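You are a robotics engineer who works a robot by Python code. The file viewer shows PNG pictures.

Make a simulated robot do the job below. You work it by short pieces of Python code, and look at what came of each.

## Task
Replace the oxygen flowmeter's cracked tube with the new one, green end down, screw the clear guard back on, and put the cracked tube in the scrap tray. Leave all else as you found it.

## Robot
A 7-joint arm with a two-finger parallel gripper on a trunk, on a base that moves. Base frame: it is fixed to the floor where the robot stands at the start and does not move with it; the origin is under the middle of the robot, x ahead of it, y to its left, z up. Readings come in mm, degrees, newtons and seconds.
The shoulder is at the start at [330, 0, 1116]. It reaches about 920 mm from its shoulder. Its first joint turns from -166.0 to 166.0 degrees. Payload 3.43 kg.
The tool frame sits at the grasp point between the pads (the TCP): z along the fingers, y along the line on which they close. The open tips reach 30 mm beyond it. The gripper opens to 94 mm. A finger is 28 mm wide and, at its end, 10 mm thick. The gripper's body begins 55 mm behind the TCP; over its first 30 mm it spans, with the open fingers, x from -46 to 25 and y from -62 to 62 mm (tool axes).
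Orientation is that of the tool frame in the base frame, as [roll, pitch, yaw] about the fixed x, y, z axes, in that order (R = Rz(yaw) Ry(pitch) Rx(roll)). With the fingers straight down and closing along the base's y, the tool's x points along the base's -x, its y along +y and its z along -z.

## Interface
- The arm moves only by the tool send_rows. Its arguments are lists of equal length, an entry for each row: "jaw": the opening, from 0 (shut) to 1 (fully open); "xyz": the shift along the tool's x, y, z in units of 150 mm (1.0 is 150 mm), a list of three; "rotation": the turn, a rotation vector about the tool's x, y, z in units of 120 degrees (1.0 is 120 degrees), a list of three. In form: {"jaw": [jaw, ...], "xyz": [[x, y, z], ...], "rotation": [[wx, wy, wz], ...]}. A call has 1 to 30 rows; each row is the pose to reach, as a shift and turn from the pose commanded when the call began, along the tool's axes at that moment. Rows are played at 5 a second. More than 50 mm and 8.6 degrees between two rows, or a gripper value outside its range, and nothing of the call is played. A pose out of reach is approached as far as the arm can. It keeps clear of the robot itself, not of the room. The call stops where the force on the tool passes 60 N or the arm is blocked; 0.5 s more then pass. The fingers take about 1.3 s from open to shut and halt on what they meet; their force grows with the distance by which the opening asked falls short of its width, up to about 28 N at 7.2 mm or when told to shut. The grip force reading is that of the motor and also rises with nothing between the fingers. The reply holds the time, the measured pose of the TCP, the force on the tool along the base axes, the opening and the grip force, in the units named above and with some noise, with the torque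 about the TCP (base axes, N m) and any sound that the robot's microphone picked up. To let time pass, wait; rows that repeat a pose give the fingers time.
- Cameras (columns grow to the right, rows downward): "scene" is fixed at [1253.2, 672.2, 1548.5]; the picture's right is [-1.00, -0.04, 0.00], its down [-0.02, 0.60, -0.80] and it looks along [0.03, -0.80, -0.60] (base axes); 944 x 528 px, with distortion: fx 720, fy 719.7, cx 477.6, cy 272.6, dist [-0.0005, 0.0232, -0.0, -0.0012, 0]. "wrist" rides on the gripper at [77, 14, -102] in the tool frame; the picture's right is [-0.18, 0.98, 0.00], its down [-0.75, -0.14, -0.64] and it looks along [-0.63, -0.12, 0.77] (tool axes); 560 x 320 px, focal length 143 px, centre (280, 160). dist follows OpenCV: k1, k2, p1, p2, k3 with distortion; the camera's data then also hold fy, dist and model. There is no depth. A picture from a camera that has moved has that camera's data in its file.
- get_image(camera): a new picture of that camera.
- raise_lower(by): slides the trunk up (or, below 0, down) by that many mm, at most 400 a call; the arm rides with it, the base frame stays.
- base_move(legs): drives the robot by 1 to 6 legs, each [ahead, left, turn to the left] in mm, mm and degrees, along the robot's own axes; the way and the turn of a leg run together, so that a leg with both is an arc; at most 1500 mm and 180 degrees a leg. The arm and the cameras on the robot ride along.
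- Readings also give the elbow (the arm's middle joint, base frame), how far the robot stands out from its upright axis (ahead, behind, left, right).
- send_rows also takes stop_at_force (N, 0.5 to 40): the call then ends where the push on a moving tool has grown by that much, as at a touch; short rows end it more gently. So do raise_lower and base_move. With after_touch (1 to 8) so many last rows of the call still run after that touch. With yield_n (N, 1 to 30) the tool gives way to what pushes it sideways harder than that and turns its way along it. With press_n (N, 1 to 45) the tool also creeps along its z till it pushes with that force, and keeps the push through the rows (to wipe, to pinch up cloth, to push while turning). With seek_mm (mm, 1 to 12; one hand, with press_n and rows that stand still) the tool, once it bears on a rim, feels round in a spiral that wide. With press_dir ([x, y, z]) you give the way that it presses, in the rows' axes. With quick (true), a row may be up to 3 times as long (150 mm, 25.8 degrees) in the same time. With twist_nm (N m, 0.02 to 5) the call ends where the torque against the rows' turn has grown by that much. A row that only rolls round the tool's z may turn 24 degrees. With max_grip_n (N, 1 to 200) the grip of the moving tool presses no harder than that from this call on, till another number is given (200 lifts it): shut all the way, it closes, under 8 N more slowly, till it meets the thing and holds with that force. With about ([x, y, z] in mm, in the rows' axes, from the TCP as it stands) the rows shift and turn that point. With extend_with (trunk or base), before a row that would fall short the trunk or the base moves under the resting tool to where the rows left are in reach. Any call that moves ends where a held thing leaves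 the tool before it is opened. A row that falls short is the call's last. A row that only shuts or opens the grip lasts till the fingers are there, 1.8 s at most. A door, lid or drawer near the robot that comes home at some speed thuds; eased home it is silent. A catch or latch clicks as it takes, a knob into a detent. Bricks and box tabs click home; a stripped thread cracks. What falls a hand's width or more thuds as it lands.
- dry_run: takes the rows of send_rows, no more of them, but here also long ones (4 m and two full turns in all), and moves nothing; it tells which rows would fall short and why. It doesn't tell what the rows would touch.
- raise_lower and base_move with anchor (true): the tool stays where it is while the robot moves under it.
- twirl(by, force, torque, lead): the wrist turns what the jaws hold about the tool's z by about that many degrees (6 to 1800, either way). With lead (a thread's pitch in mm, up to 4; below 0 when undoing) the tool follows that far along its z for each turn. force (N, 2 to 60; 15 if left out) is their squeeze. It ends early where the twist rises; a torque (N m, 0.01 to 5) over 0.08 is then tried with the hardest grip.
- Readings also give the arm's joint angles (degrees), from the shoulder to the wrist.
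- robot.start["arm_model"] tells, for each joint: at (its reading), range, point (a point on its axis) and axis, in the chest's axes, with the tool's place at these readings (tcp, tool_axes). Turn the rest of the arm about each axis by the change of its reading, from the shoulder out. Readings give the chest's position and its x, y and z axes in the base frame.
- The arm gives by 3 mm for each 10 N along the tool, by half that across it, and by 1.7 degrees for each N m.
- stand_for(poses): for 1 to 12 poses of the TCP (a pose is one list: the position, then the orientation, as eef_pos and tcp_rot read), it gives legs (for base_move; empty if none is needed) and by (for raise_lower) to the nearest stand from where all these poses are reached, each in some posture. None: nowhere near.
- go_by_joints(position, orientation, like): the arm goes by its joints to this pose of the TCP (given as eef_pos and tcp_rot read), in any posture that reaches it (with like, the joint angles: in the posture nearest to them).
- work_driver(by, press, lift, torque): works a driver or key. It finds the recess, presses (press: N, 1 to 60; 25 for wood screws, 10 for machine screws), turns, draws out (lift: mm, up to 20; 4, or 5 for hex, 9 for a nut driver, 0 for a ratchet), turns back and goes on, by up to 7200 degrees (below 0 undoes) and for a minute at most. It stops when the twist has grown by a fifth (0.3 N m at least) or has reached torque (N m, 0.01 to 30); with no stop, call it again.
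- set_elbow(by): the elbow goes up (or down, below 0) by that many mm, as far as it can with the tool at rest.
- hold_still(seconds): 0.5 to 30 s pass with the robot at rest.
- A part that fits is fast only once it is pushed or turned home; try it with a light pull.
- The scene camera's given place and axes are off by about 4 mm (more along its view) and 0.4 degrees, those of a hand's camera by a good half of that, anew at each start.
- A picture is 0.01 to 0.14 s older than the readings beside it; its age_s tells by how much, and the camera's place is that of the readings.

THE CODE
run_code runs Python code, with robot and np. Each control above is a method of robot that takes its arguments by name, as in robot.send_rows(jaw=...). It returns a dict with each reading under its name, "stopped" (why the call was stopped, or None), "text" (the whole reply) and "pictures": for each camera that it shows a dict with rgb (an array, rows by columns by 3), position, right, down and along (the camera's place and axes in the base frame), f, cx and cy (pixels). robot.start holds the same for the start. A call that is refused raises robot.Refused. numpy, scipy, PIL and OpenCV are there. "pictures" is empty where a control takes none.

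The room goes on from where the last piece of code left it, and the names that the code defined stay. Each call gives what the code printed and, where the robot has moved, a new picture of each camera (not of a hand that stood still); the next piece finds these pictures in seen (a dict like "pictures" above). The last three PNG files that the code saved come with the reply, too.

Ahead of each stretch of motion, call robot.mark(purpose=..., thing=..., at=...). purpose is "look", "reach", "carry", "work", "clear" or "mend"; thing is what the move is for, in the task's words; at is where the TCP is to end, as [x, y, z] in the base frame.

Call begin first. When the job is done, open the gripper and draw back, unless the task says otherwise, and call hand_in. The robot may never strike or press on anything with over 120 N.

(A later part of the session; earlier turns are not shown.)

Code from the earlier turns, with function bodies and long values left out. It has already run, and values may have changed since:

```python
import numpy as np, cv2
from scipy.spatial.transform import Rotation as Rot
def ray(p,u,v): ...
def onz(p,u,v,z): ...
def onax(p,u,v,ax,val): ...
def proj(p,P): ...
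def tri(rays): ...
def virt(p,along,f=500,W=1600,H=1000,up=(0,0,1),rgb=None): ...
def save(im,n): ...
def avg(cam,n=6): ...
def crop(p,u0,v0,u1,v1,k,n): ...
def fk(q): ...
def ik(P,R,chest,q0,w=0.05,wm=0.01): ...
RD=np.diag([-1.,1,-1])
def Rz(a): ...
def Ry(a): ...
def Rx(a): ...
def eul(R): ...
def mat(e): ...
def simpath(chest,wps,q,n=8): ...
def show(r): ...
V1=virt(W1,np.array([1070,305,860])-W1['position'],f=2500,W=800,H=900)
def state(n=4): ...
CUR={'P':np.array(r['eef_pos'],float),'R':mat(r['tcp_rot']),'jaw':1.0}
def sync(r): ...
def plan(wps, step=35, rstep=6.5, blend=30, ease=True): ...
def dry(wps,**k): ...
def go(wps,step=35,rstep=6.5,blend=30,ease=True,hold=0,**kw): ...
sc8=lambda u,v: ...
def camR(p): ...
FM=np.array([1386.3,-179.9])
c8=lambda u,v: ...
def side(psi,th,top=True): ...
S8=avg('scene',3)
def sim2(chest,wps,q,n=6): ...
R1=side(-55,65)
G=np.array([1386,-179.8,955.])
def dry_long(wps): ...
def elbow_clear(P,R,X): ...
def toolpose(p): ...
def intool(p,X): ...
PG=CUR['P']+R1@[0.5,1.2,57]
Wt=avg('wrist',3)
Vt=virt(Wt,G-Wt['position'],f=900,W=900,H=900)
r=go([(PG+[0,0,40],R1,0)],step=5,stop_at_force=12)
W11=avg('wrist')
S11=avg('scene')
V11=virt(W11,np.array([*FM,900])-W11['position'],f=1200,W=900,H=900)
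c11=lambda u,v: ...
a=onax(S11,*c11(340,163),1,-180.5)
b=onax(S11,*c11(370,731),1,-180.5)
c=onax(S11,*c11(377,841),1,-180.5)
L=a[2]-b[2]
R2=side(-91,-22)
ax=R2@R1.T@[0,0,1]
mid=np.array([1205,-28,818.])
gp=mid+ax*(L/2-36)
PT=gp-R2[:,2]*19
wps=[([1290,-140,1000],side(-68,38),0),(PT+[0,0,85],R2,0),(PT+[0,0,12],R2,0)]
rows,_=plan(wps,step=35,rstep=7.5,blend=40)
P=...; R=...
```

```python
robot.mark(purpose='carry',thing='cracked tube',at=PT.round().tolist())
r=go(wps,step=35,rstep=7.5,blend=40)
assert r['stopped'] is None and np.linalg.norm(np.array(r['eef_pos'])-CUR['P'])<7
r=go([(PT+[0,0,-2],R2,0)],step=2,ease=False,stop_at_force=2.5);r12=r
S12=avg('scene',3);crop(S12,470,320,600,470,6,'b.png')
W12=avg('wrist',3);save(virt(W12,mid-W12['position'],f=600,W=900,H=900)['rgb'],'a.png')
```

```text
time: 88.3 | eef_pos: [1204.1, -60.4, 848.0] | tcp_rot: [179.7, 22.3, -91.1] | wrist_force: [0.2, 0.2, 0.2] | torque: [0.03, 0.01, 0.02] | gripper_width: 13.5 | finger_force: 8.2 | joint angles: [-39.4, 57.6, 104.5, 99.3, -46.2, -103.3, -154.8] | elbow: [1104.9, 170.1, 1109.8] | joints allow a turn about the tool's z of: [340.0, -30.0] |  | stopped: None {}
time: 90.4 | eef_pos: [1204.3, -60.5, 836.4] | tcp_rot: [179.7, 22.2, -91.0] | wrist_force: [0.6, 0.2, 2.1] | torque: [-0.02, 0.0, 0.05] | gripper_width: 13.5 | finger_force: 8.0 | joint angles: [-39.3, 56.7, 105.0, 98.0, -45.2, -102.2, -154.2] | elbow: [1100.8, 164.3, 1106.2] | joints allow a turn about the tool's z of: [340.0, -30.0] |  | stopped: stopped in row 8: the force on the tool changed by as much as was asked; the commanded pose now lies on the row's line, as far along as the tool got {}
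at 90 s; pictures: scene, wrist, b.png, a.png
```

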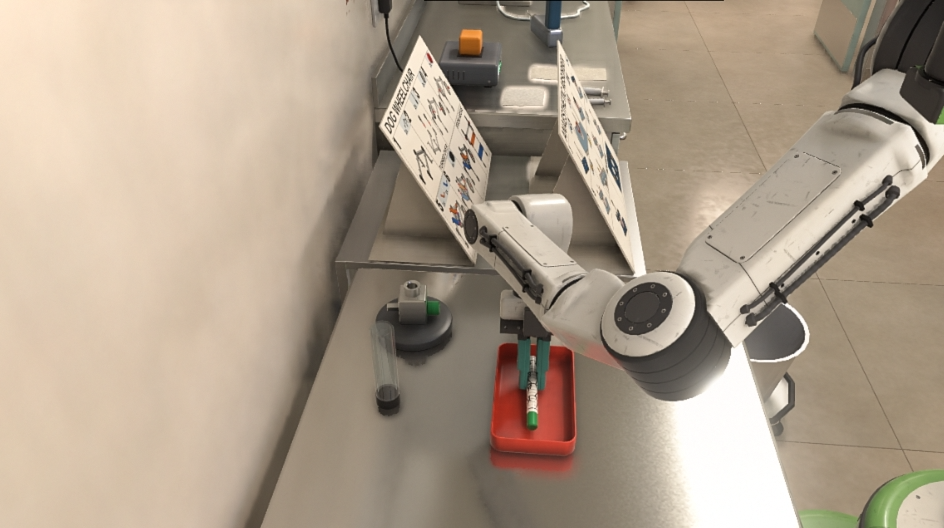

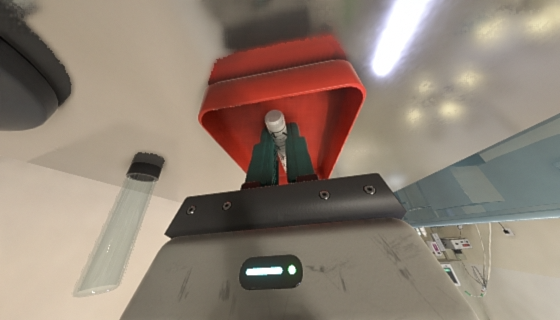

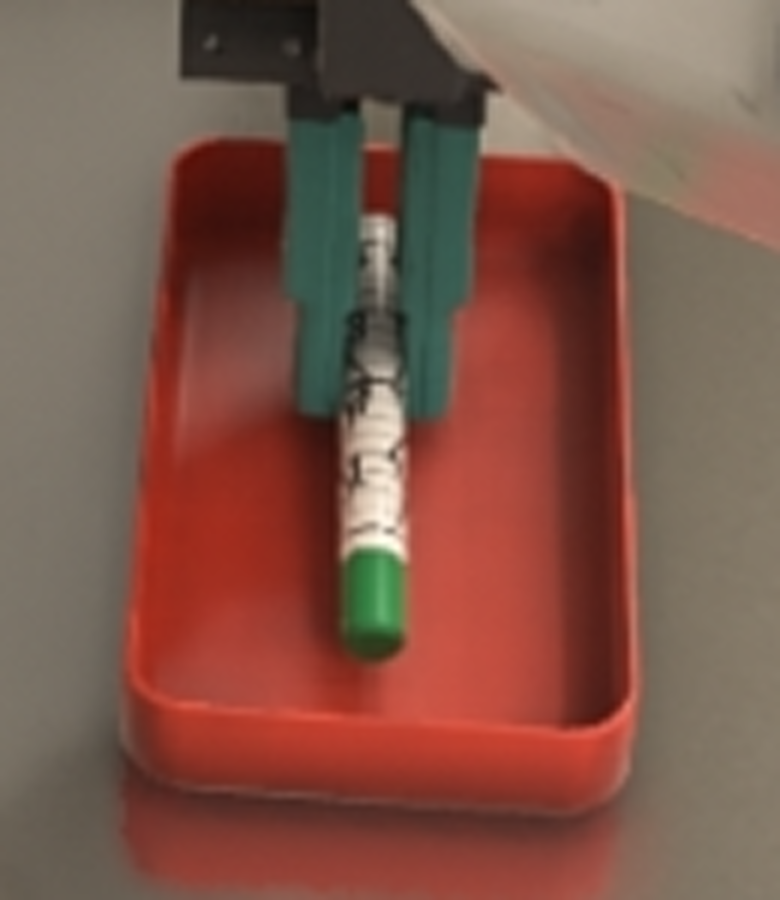

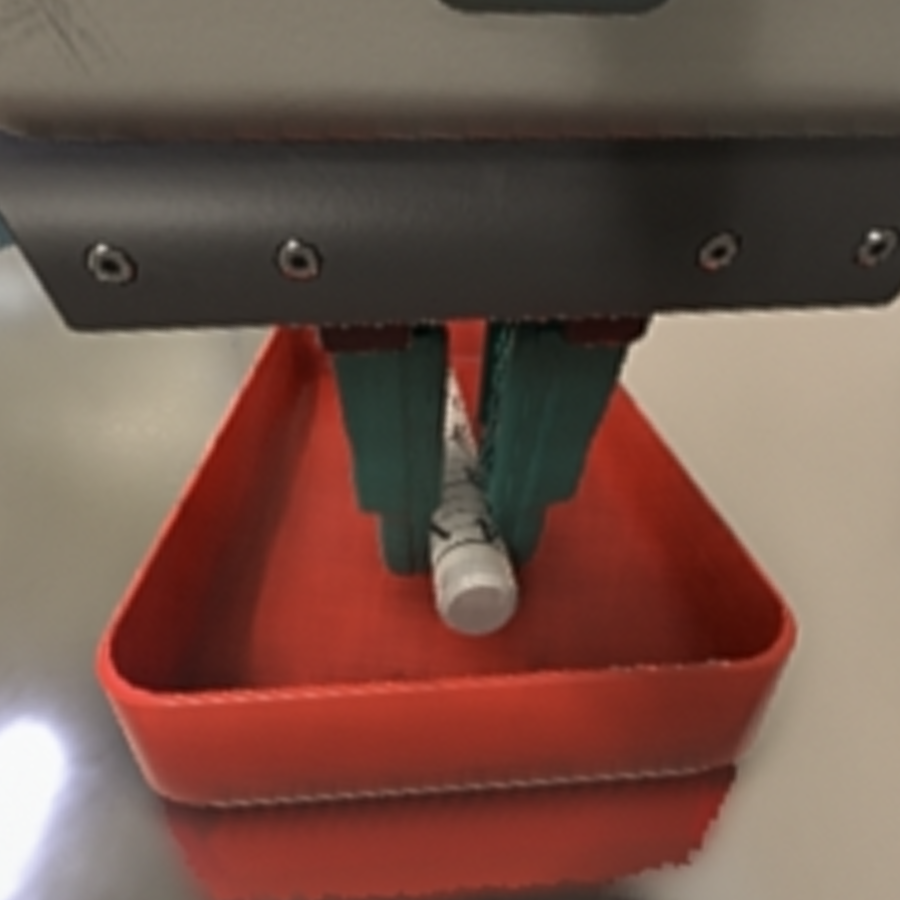

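```python
CUR['P']=np.array([PT[0],PT[1],836.6]);CUR['R']=R2
robot.mark(purpose='clear',thing='cracked tube',at=[1200,-58,930])
d=R2.T@[0,0,1.5]
r=robot.send_rows(jaw=[0.38],xyz=[(d/150).tolist()],rotation=[[0,0,0]]);CUR['jaw']=.38;CUR['P']=CUR['P']+[0,0,1.5];show(r);print(r.get('heard'))
wps=[([1202,-62,935],side(-93,-14),.38),([1084,258,1005],Rz(10)@RD,.42)]
dry(wps,step=40,rstep=8,blend=40)
robot.mark(purpose='reach',thing='new tube',at=[1068,300,930])
r=go(wps,step=40,rstep=8,blend=40);r13=r
W13=avg('wrist');S13=avg('scene')
V13=virt(W13,np.array([1068,300,880])-W13['position'],f=1200,W=800,H=900);save(V13['rgb'],'a.png')
crop(S13,365,180,465,330,8,'b.png')
```

```text
{'stopped': None, 'time': 91.2, 'eef_pos': [1204.9, -61.0, 838.8], 'tcp_rot': [179.7, 22.2, -91.0], 'wrist_force': [0.3, 0.1, 1.1], 'torque': [0.01, 0.01, 0.01], 'gripper_width': 35.5, 'finger_force': 0.1, 'joint angles': [-39.3, 56.8, 104.8, 98.2, -45.3, -102.4, -154.2], 'elbow': [1100.8, 164.3, 1106.2]}
None
14 every row is in reach
time: 94.4 | eef_pos: [1083.5, 257.6, 1007.4] | tcp_rot: [-179.9, 0.0, -169.9] | wrist_force: [0.0, 0.3, 0.7] | torque: [0.0, 0.02, -0.01] | gripper_width: 38.8 | finger_force: 0.1 | joint angles: [-104.2, 89.7, 107.2, 118.8, -81.4, -75.1, -25.7] | elbow: [785.0, 371.7, 1301.6] | joints allow a turn about the tool's z of: [200.0, -150.0] |  | stopped: None {}
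at 94 s; pictures: scene, wrist, a.png, b.png
```

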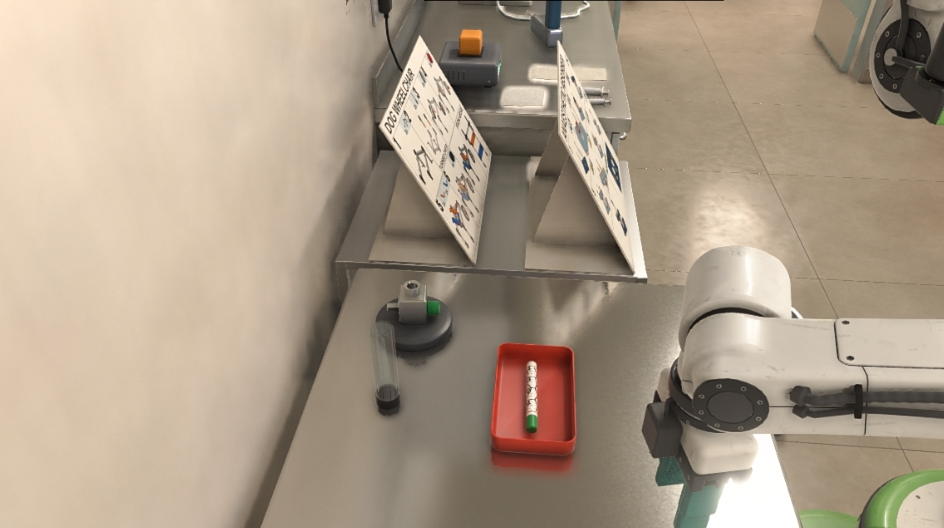

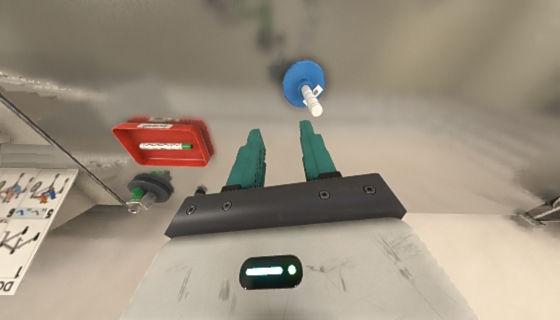

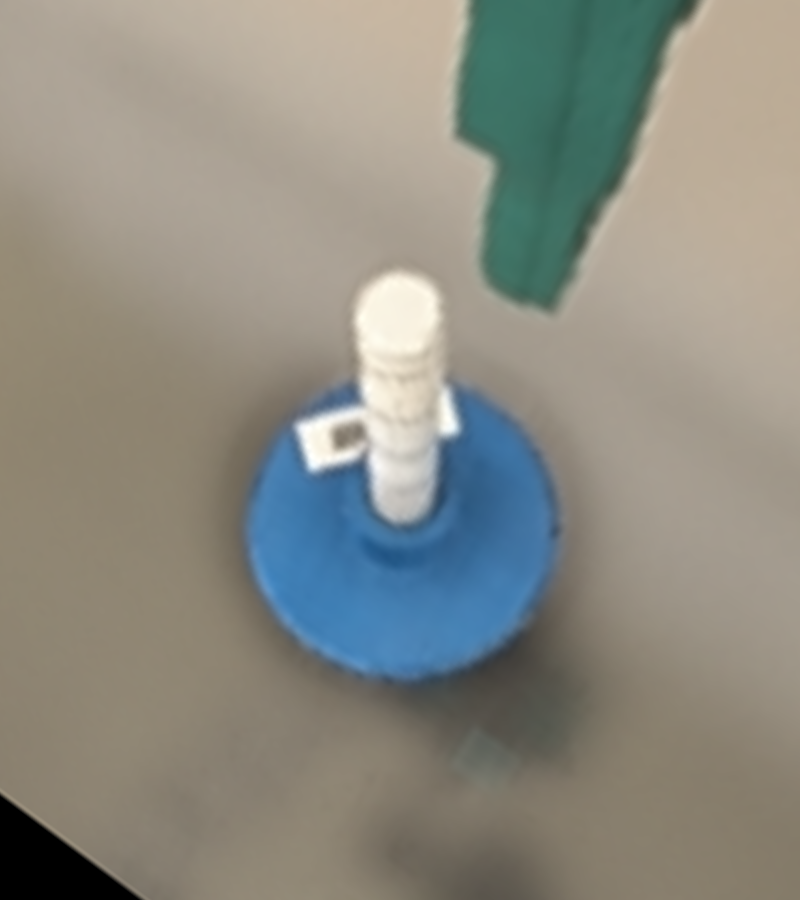

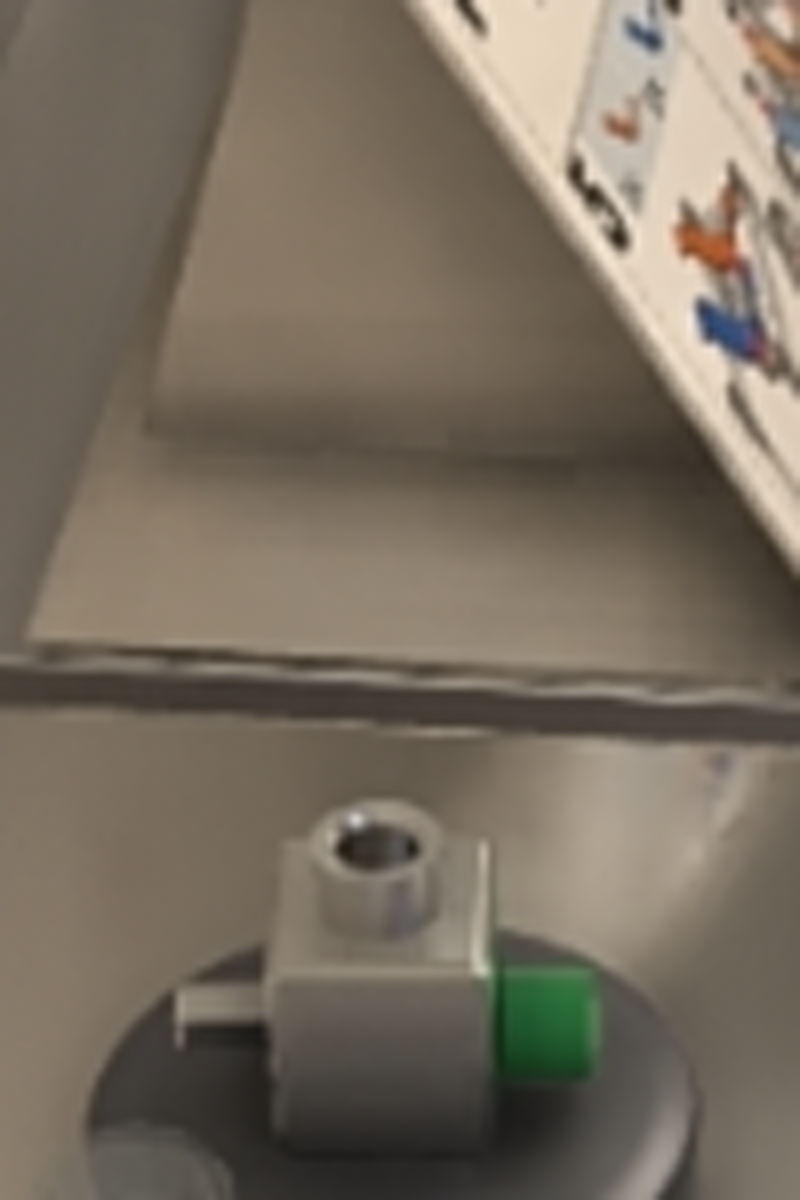

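```python
NT,e=tri([ray(V13,398,312),ray(V1,401,222)]);print(NT,e)
NB,e=tri([ray(V13,403,497),ray(V1,402,530)]);print(NB,e)
print(tri([ray(V13,403,525),ray(V1,402,603)]))
assert np.linalg.norm(NT-[1068,300,934])<8
CUR['P']=np.array([1083.7,257.8,1006.5])
r=go([([NT[0]+3,NT[1]-8,990],Rz(3)@RD,.4),([NT[0],NT[1],NT[2]+36],RD,.38)],step=22,blend=20);r14=r
W14=avg('wrist')
V14=virt(W14,np.array([1068,300,890])-W14['position'],f=1200,W=800,H=900);save(V14['rgb'],'a.png');print(proj(V14,NT),proj(V14,NB))
save(virt(W13,np.array([1170,-28,820])-W13['position'],f=1500,W=900,H=600)['rgb'],'b.png')
```

```text
[1071.    303.45  934.43] [np.float64(1.349808528181489), np.float64(1.3498085281813283)]
[1069.95  301.21  834.88] [np.float64(0.9001758797951988), np.float64(0.9001758797956279)]
(array([1069.94,  301.14,  808.46]), [np.float64(0.9041322442833696), np.float64(0.9041322442837378)])
time: 95.7 | eef_pos: [1071.3, 304.2, 970.4] | tcp_rot: [-180.0, -0.2, -179.9] | wrist_force: [0.3, -0.1, 0.2] | torque: [0.0, 0.0, -0.01] | gripper_width: 35.7 | finger_force: 0.1 | joint angles: [-107.0, 88.0, 111.4, 111.6, -79.9, -71.1, -6.7] | elbow: [764.7, 368.8, 1288.8] | joints allow a turn about the tool's z of: [180.0, -180.0] |  | stopped: None {}
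[369.15 305.8 ] [392.14 544.36]
at 96 s; pictures: scene, wrist, a.png, b.png
```

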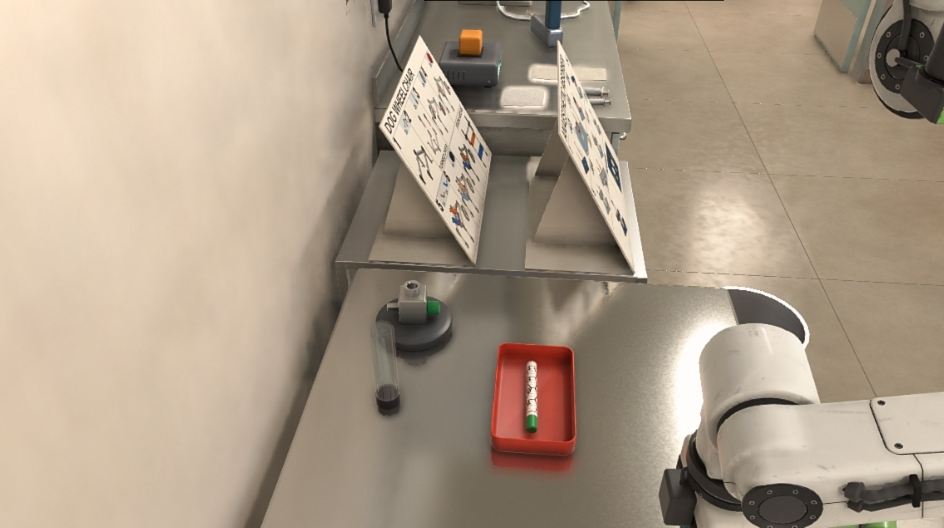

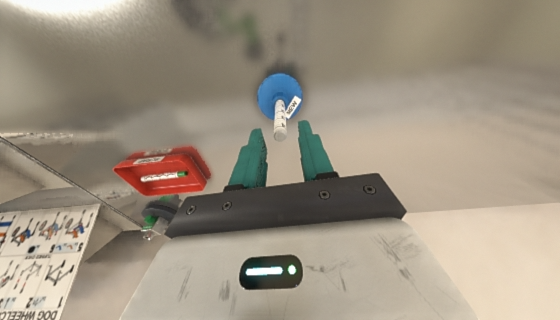

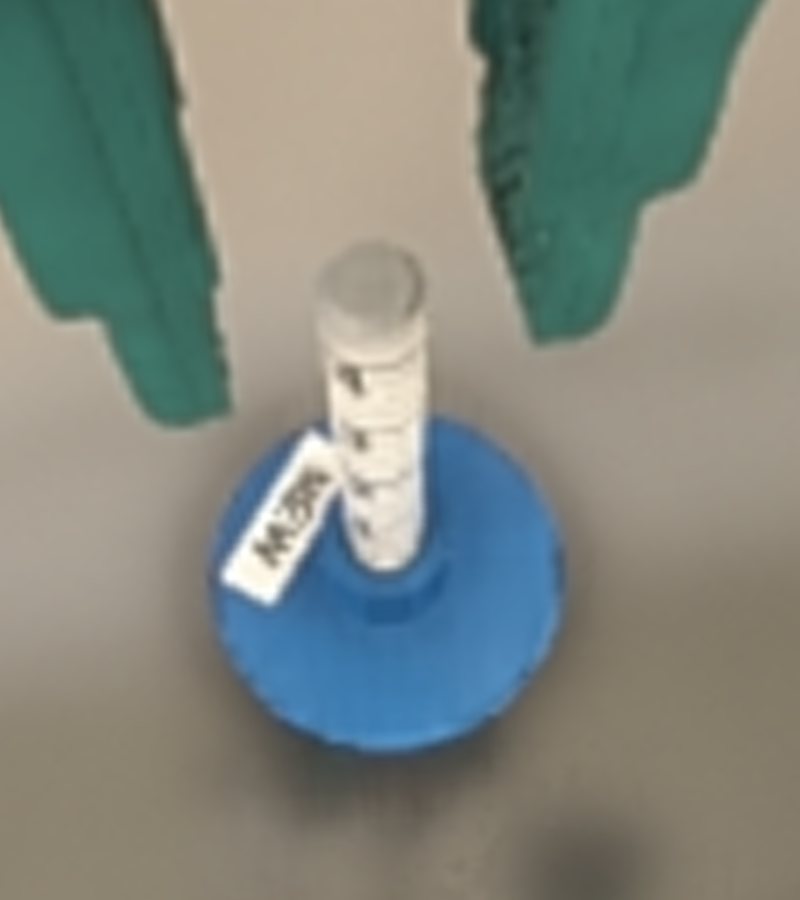

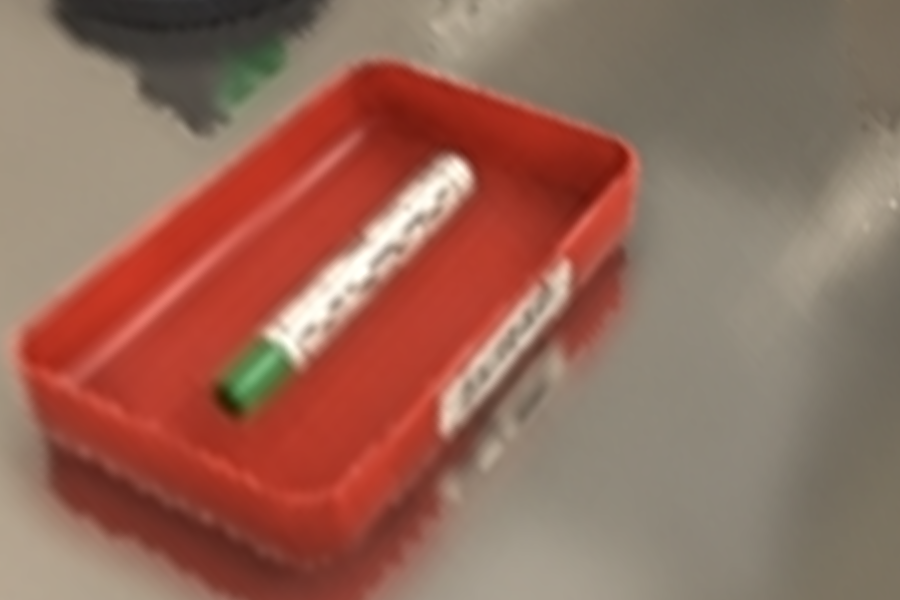

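```python
NT,e=tri([ray(V13,398,312),ray(V1,401,222),ray(V14,372,287)]);print(NT,e,intool(W14,NT))
NB,e=tri([ray(V13,403,497),ray(V1,402,530),ray(V14,387,541)]);print(NB,e)
print(tri([ray(V13,398,312),ray(V14,372,287)]), intool(W14,onz(V14,372,287,NT[2])))
r=go([([1071.6,302.3,928],RD,.28)],step=15);r15=r
W15=avg('wrist')
V15=virt(W15,np.array([1070,302,900])-W15['position'],f=1000,W=800,H=900);save(V15['rgb'],'a.png');print(proj(V15,NT),proj(V15,NB))
```

```text
[1071.35  302.89  935.43] [np.float64(0.6314489457695933), np.float64(2.150073458941714), np.float64(1.537890900461696)] [-0.35 -1.59 35.18]
[1070.44  301.73  834.42] [np.float64(0.8300047381068156), np.float64(1.144005097965644), np.float64(0.6834076337711238)]
(array([1071.55,  302.66,  937.52]), [np.float64(0.3373344580808542), np.float64(0.3373344580806536)]) [-2.09 -1.94 35.18]
time: 97.1 | eef_pos: [1070.0, 301.2, 928.9] | tcp_rot: [-179.9, -0.3, -179.9] | wrist_force: [-0.2, 0.1, -1.1] | torque: [0.0, -0.01, -0.01] | gripper_width: 26.6 | finger_force: 0.1 | joint angles: [-106.0, 83.7, 114.8, 108.5, -75.5, -69.1, -6.5] | elbow: [776.6, 365.0, 1263.1] | joints allow a turn about the tool's z of: [180.0, -190.0] |  | stopped: None {}
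[390.7  295.94] [400.9  605.04]
at 97 s; pictures: scene, wrist, a.png
```

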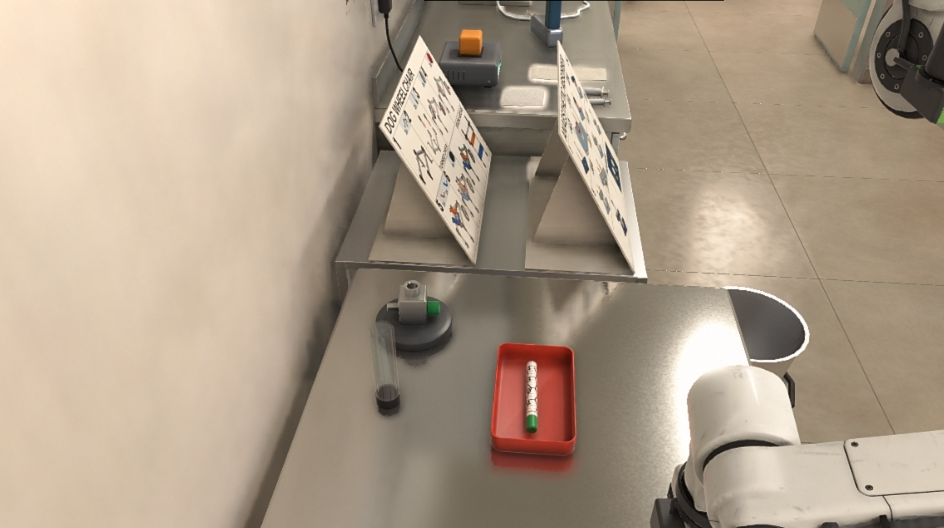

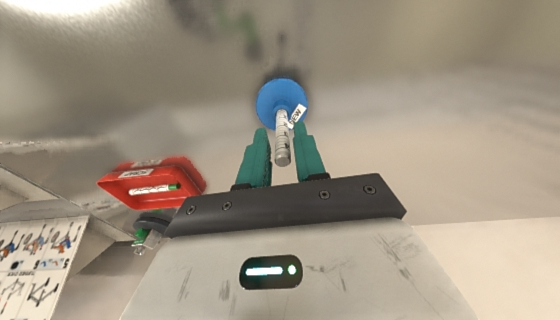

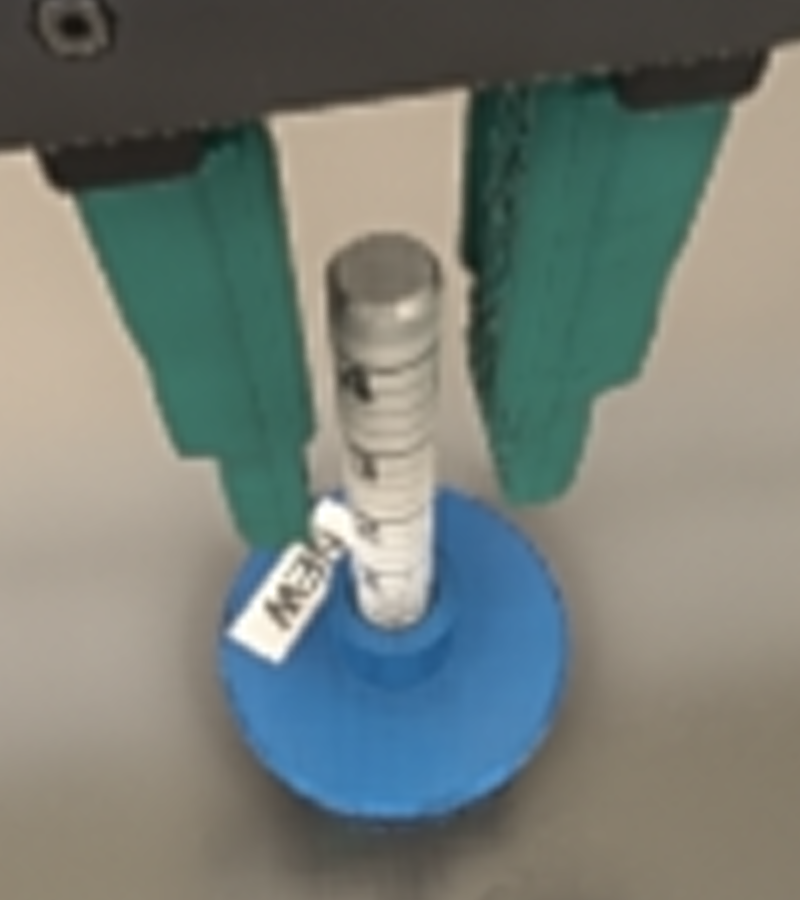

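```python
print(intool(W15,onz(V15,384,270,936.5)),intool(W15,onz(V15,395,600,835)),toolpose(W15)[0])
r=robot.send_rows(jaw=[0],xyz=[[0,0,0]],rotation=[[0,0,0]],max_grip_n=14);CUR['jaw']=0;show(r)
robot.mark(purpose='carry',thing='new tube',at=[1386,-180,1000])
r=go([([1071.6,302.3,975],RD,0)],step=5,stop_at_force=8);r16=r
W16=avg('wrist')
def toolview(p,f=1200,tz=60):
    P,R=toolpose(p);return virt(p,P+R@[0,0,tz]-p['position'],f=f,W=800,H=1000,up=-R[:,2])
V16=toolview(W16);save(V16['rgb'],'a.png')
```

```text
[-2.48  0.47 -7.88] [-0.05  0.34 93.64] [1072.09  302.62  928.63]
{'stopped': None, 'time': 98.3, 'eef_pos': [1070.9, 301.1, 928.4], 'tcp_rot': [179.8, 0.0, -179.9], 'wrist_force': [-0.6, -0.1, 1.0], 'torque': [0.02, 0.07, 0.0], 'gripper_width': 13.6, 'finger_force': 13.5, 'joint angles': [-106.0, 83.8, 114.8, 108.9, -75.0, -69.0, -6.9], 'elbow': [776.6, 365.0, 1263.1]}
time: 100.9 | eef_pos: [1072.0, 302.0, 974.0] | tcp_rot: [179.6, 0.1, -180.0] | wrist_force: [0.2, -0.1, -0.9] | torque: [0.0, -0.01, 0.01] | gripper_width: 13.6 | finger_force: 13.8 | joint angles: [-106.9, 88.2, 110.9, 112.3, -79.7, -71.4, -7.3] | elbow: [765.3, 364.3, 1291.9] | joints allow a turn about the tool's z of: [180.0, -170.0] |  | stopped: None {}
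at 101 s; pictures: scene, wrist, a.png
```

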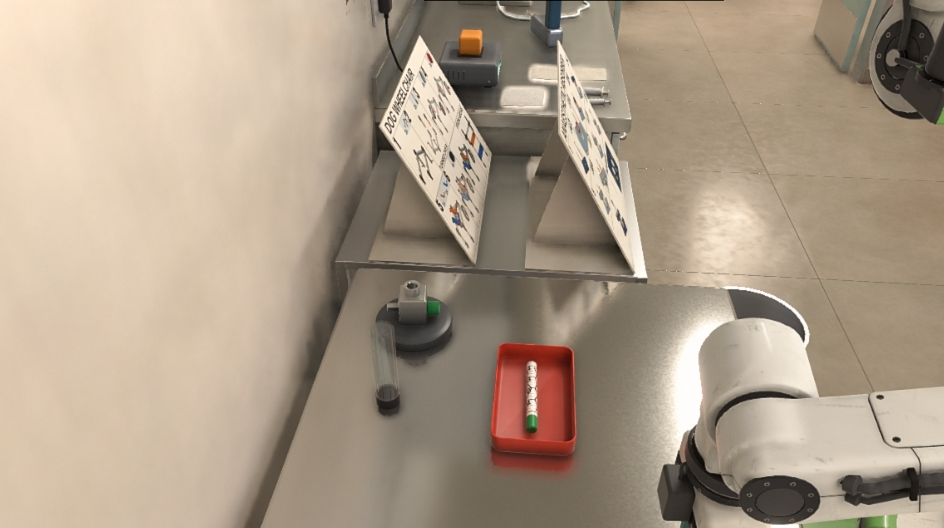

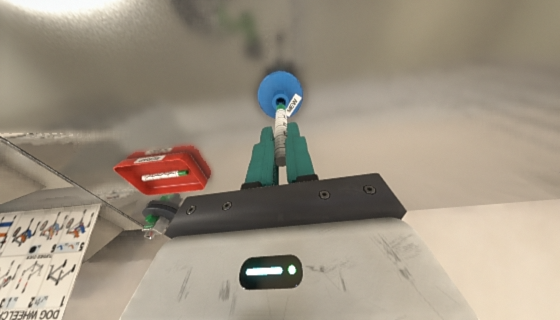

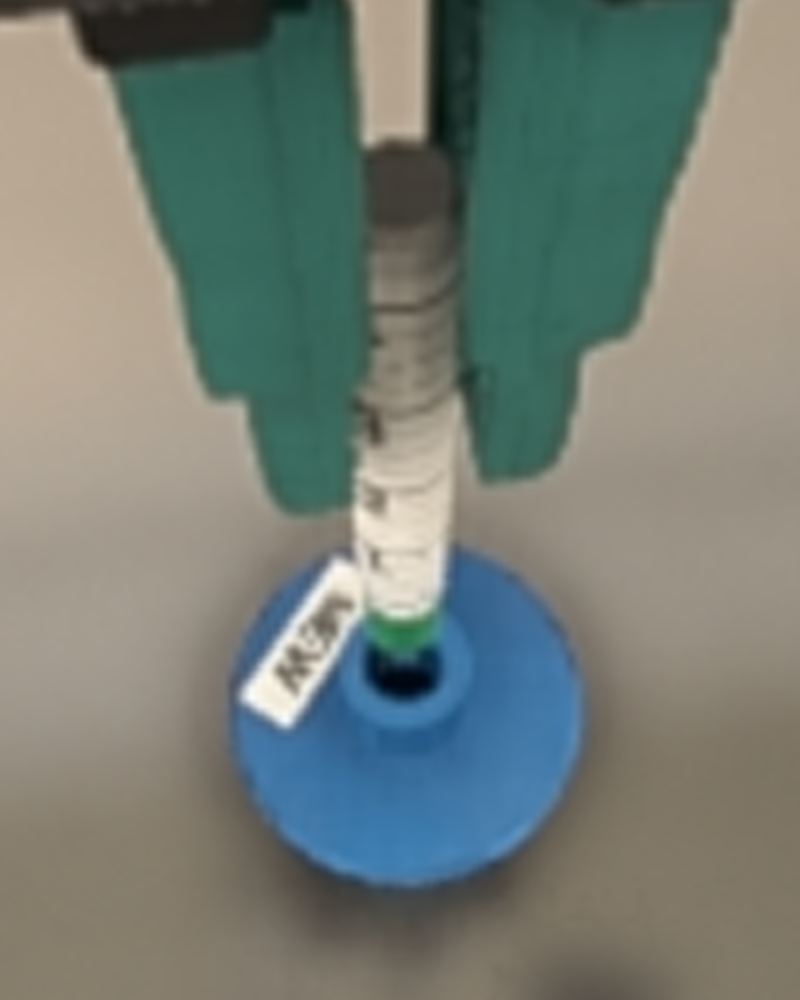

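```python
wps=[([1090,275,1005],RD,0),([1374,-166,1032],RD,0),([1385.5,-180.3,1006],RD,0)]
r=go(wps,step=40,blend=25);r17=r
W17=avg('wrist');S17=avg('scene',8)
V17=toolview(W17,f=2000,tz=90);save(V17['rgb'],'a.png');crop(S17,375,215,450,315,12,'b.png')
print(toolpose(W17)[0],eul(toolpose(W17)[1]))
```

```text
time: 104.8 | eef_pos: [1384.9, -180.1, 1004.3] | tcp_rot: [179.6, 0.1, 179.9] | wrist_force: [-0.5, -0.1, -0.4] | torque: [0.02, 0.03, -0.02] | gripper_width: 13.6 | finger_force: 14.6 | joint angles: [-19.5, 77.3, 88.4, 69.9, -77.2, -87.2, -50.5] | elbow: [1191.8, 84.8, 1234.7] | joints allow a turn about the tool's z of: [220.0, -120.0] |  | stopped: None {}
[1384.74 -181.45 1004.77] [ 179.78    0.01 -179.78]
at 105 s; pictures: scene, wrist, a.png, b.png
```

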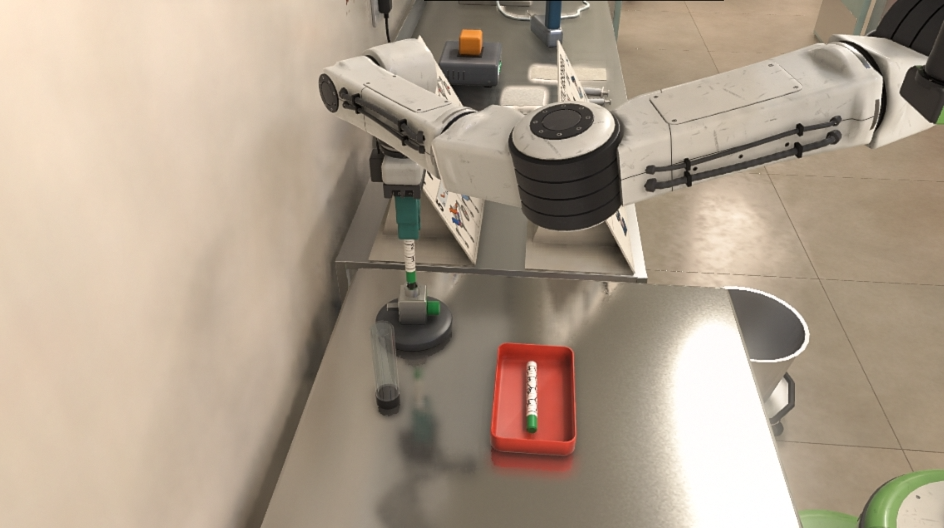

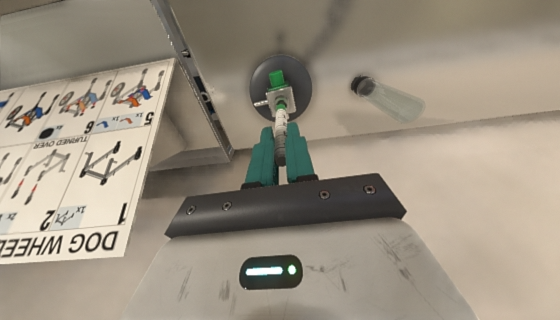

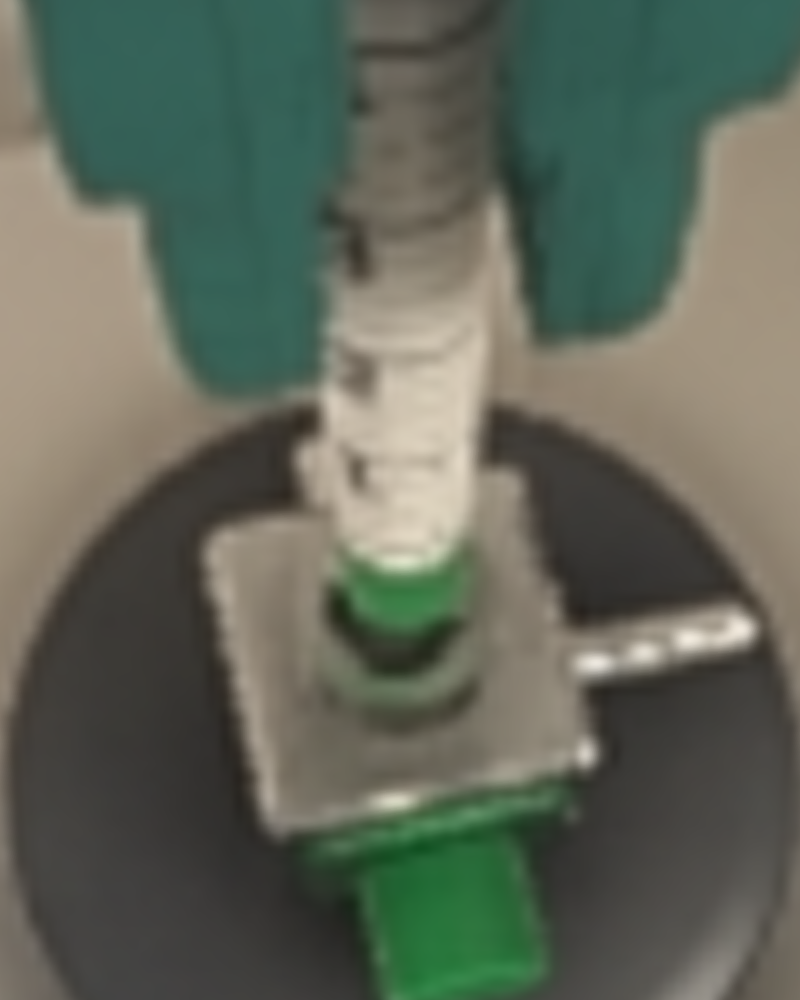

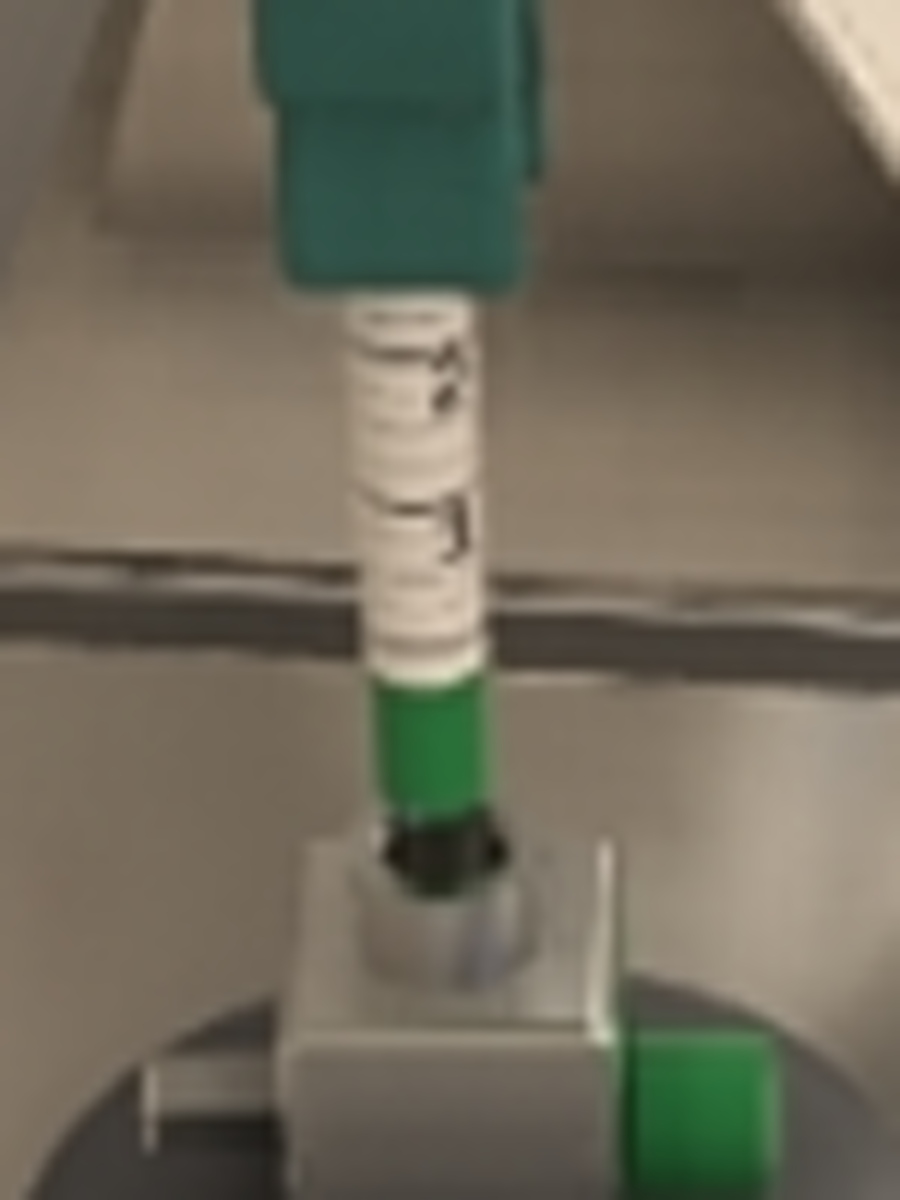

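```python
def greenrows(p,v0,v1):
    im=p['rgb'].astype(float)[v0:v1,403:422];g=np.clip(im[...,1]-im[...,0]-5,0,None)
    return [(v0+i,round(403+(row*np.arange(len(row))).sum()/row.sum(),2)) for i,row in enumerate(g) if row.sum()>120]
print(greenrows(S17,268,290));print(greenrows(S8,278,292))
IX=np.array([1384.7,-179.6])
r=go([([*IX,1001],RD,0),([*IX,978],RD,0)],step=2,ease=False,blend=1,stop_at_force=5);r18=r
W18=avg('wrist',3);S18=avg('scene',6)
save(toolview(W18,f=2000,tz=90)['rgb'],'a.png');crop(S18,375,215,450,315,12,'b.png')
```

```text
[(272, np.float64(411.16)), (273, np.float64(410.75)), (274, np.float64(410.72)), (275, np.float64(410.76)), (276, np.float64(410.8)), (277, np.float64(410.86)), (278, np.float64(410.91)), (279, np.float64(410.96)), (280, np.float64(411.01)), (281, np.float64(411.03)), (282, np.float64(411.0))]
[(284, np.float64(412.72)), (285, np.float64(412.47)), (286, np.float64(412.36)), (287, np.float64(412.3)), (288, np.float64(412.22))]
time: 107.9 | eef_pos: [1384.7, -179.0, 983.5] | tcp_rot: [179.9, 0.0, -180.0] | wrist_force: [-0.8, -3.3, -0.9] | torque: [-0.06, 0.08, -0.03] | gripper_width: 13.6 | finger_force: 13.5 | joint angles: [-19.5, 76.0, 89.8, 68.9, -76.8, -85.2, -49.8] | elbow: [1191.9, 87.2, 1227.1] | joints allow a turn about the tool's z of: [220.0, -120.0] |  | stopped: stopped in row 13: the force on the tool changed by as much as was asked; the commanded pose now lies on the row's line, as far along as the tool got {'heard': 'snap'}
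at 108 s; pictures: scene, wrist, a.png, b.png
```

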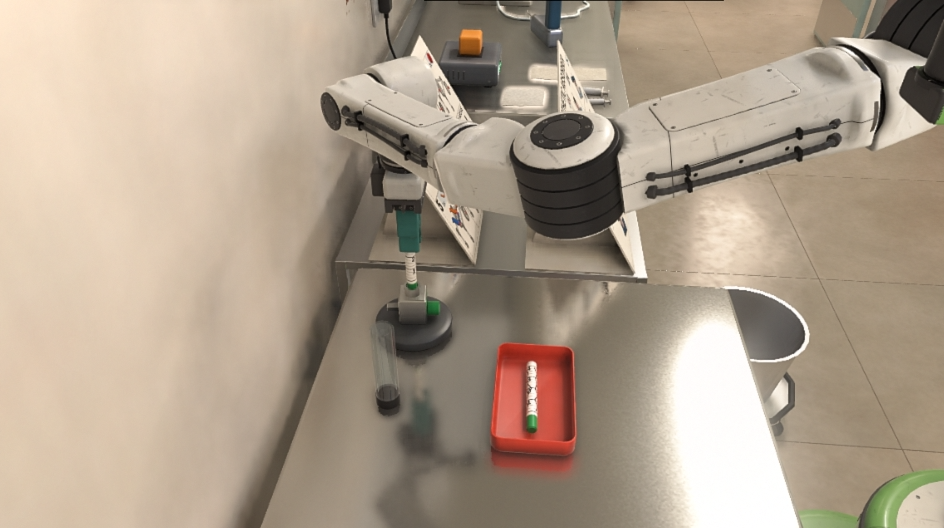

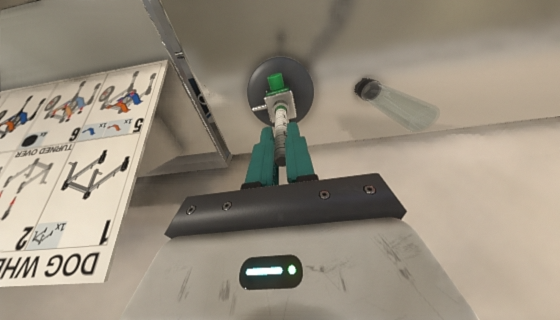

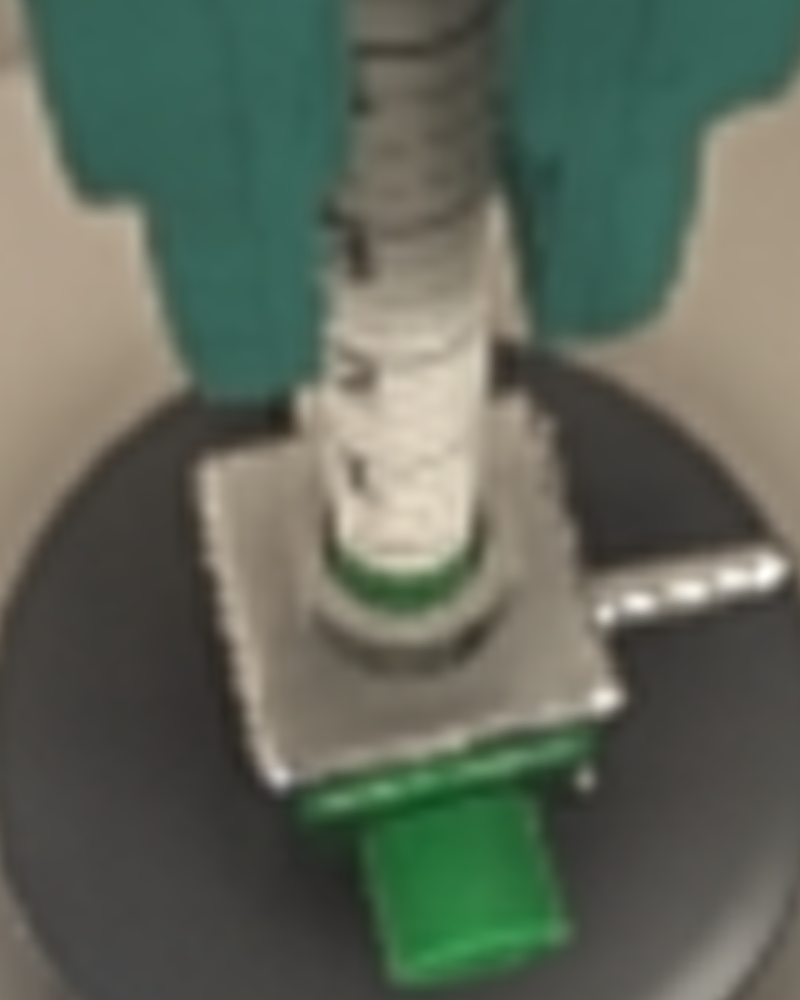

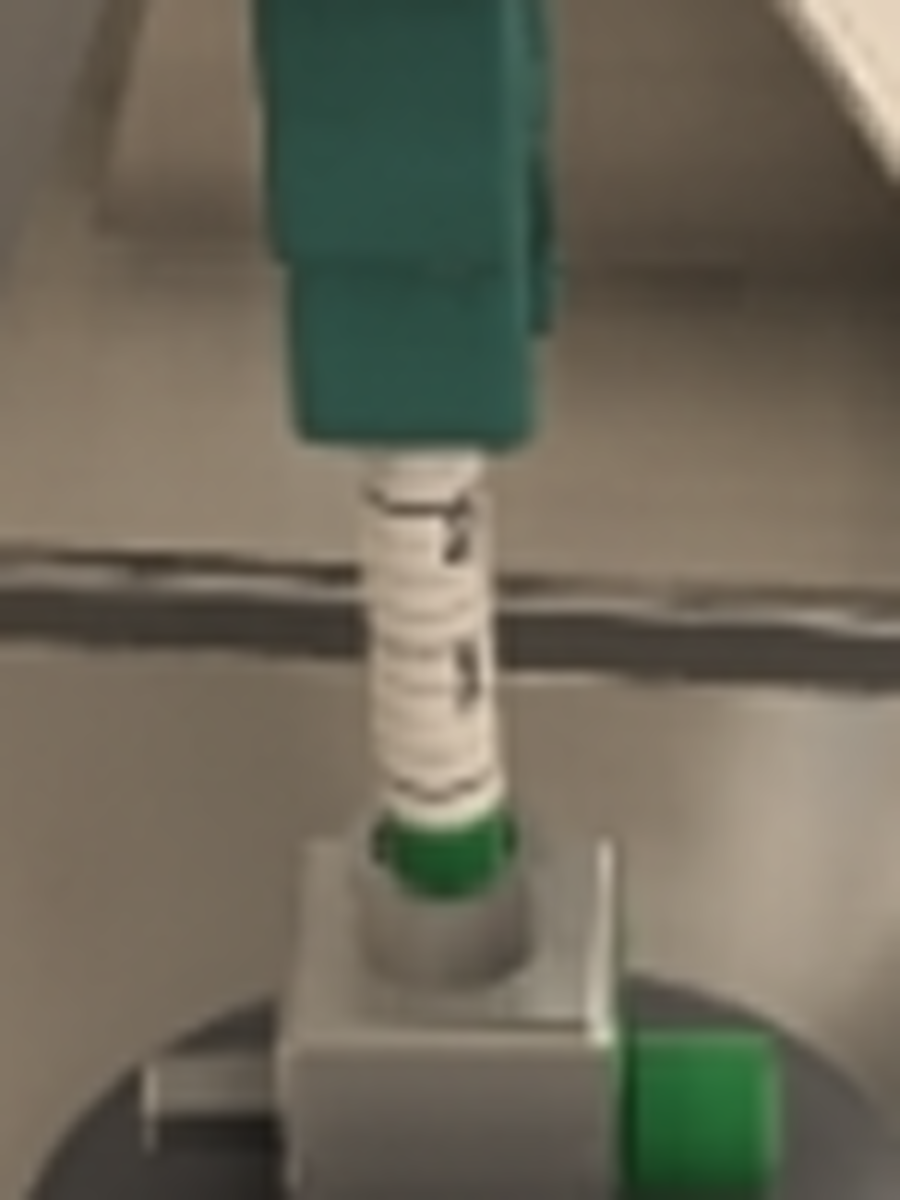

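```python
robot.mark(purpose='work',thing='new tube',at=[1385,-180,982])
CUR['P']=np.array([*IX,983.5]);CUR['R']=RD
r=go([([1384.7,-180,978.5],RD,0)],step=0.8,ease=False,stop_at_force=8);r19=r
S19=avg('scene',6)
save(np.hstack([cv2.resize(p['rgb'][265:305,395:430],None,fx=14,fy=14,interpolation=cv2.INTER_CUBIC) for p in (S8,S18,S19)]),'b.png')
```

```text
time: 109.9 | eef_pos: [1384.9, -179.4, 983.5] | tcp_rot: [179.8, -0.1, -179.9] | wrist_force: [-1.5, 0.2, 1.5] | torque: [-0.06, 0.09, 0.0] | gripper_width: 13.6 | finger_force: 13.0 | joint angles: [-19.3, 75.9, 89.7, 68.7, -76.6, -85.4, -49.8] | elbow: [1192.6, 87.3, 1226.7] | joints allow a turn about the tool's z of: [220.0, -120.0] |  | stopped: stopped in row 7: the force on the tool changed by as much as was asked; the commanded pose now lies on the row's line, as far along as the tool got {}
at 110 s; pictures: scene, wrist, b.png
```

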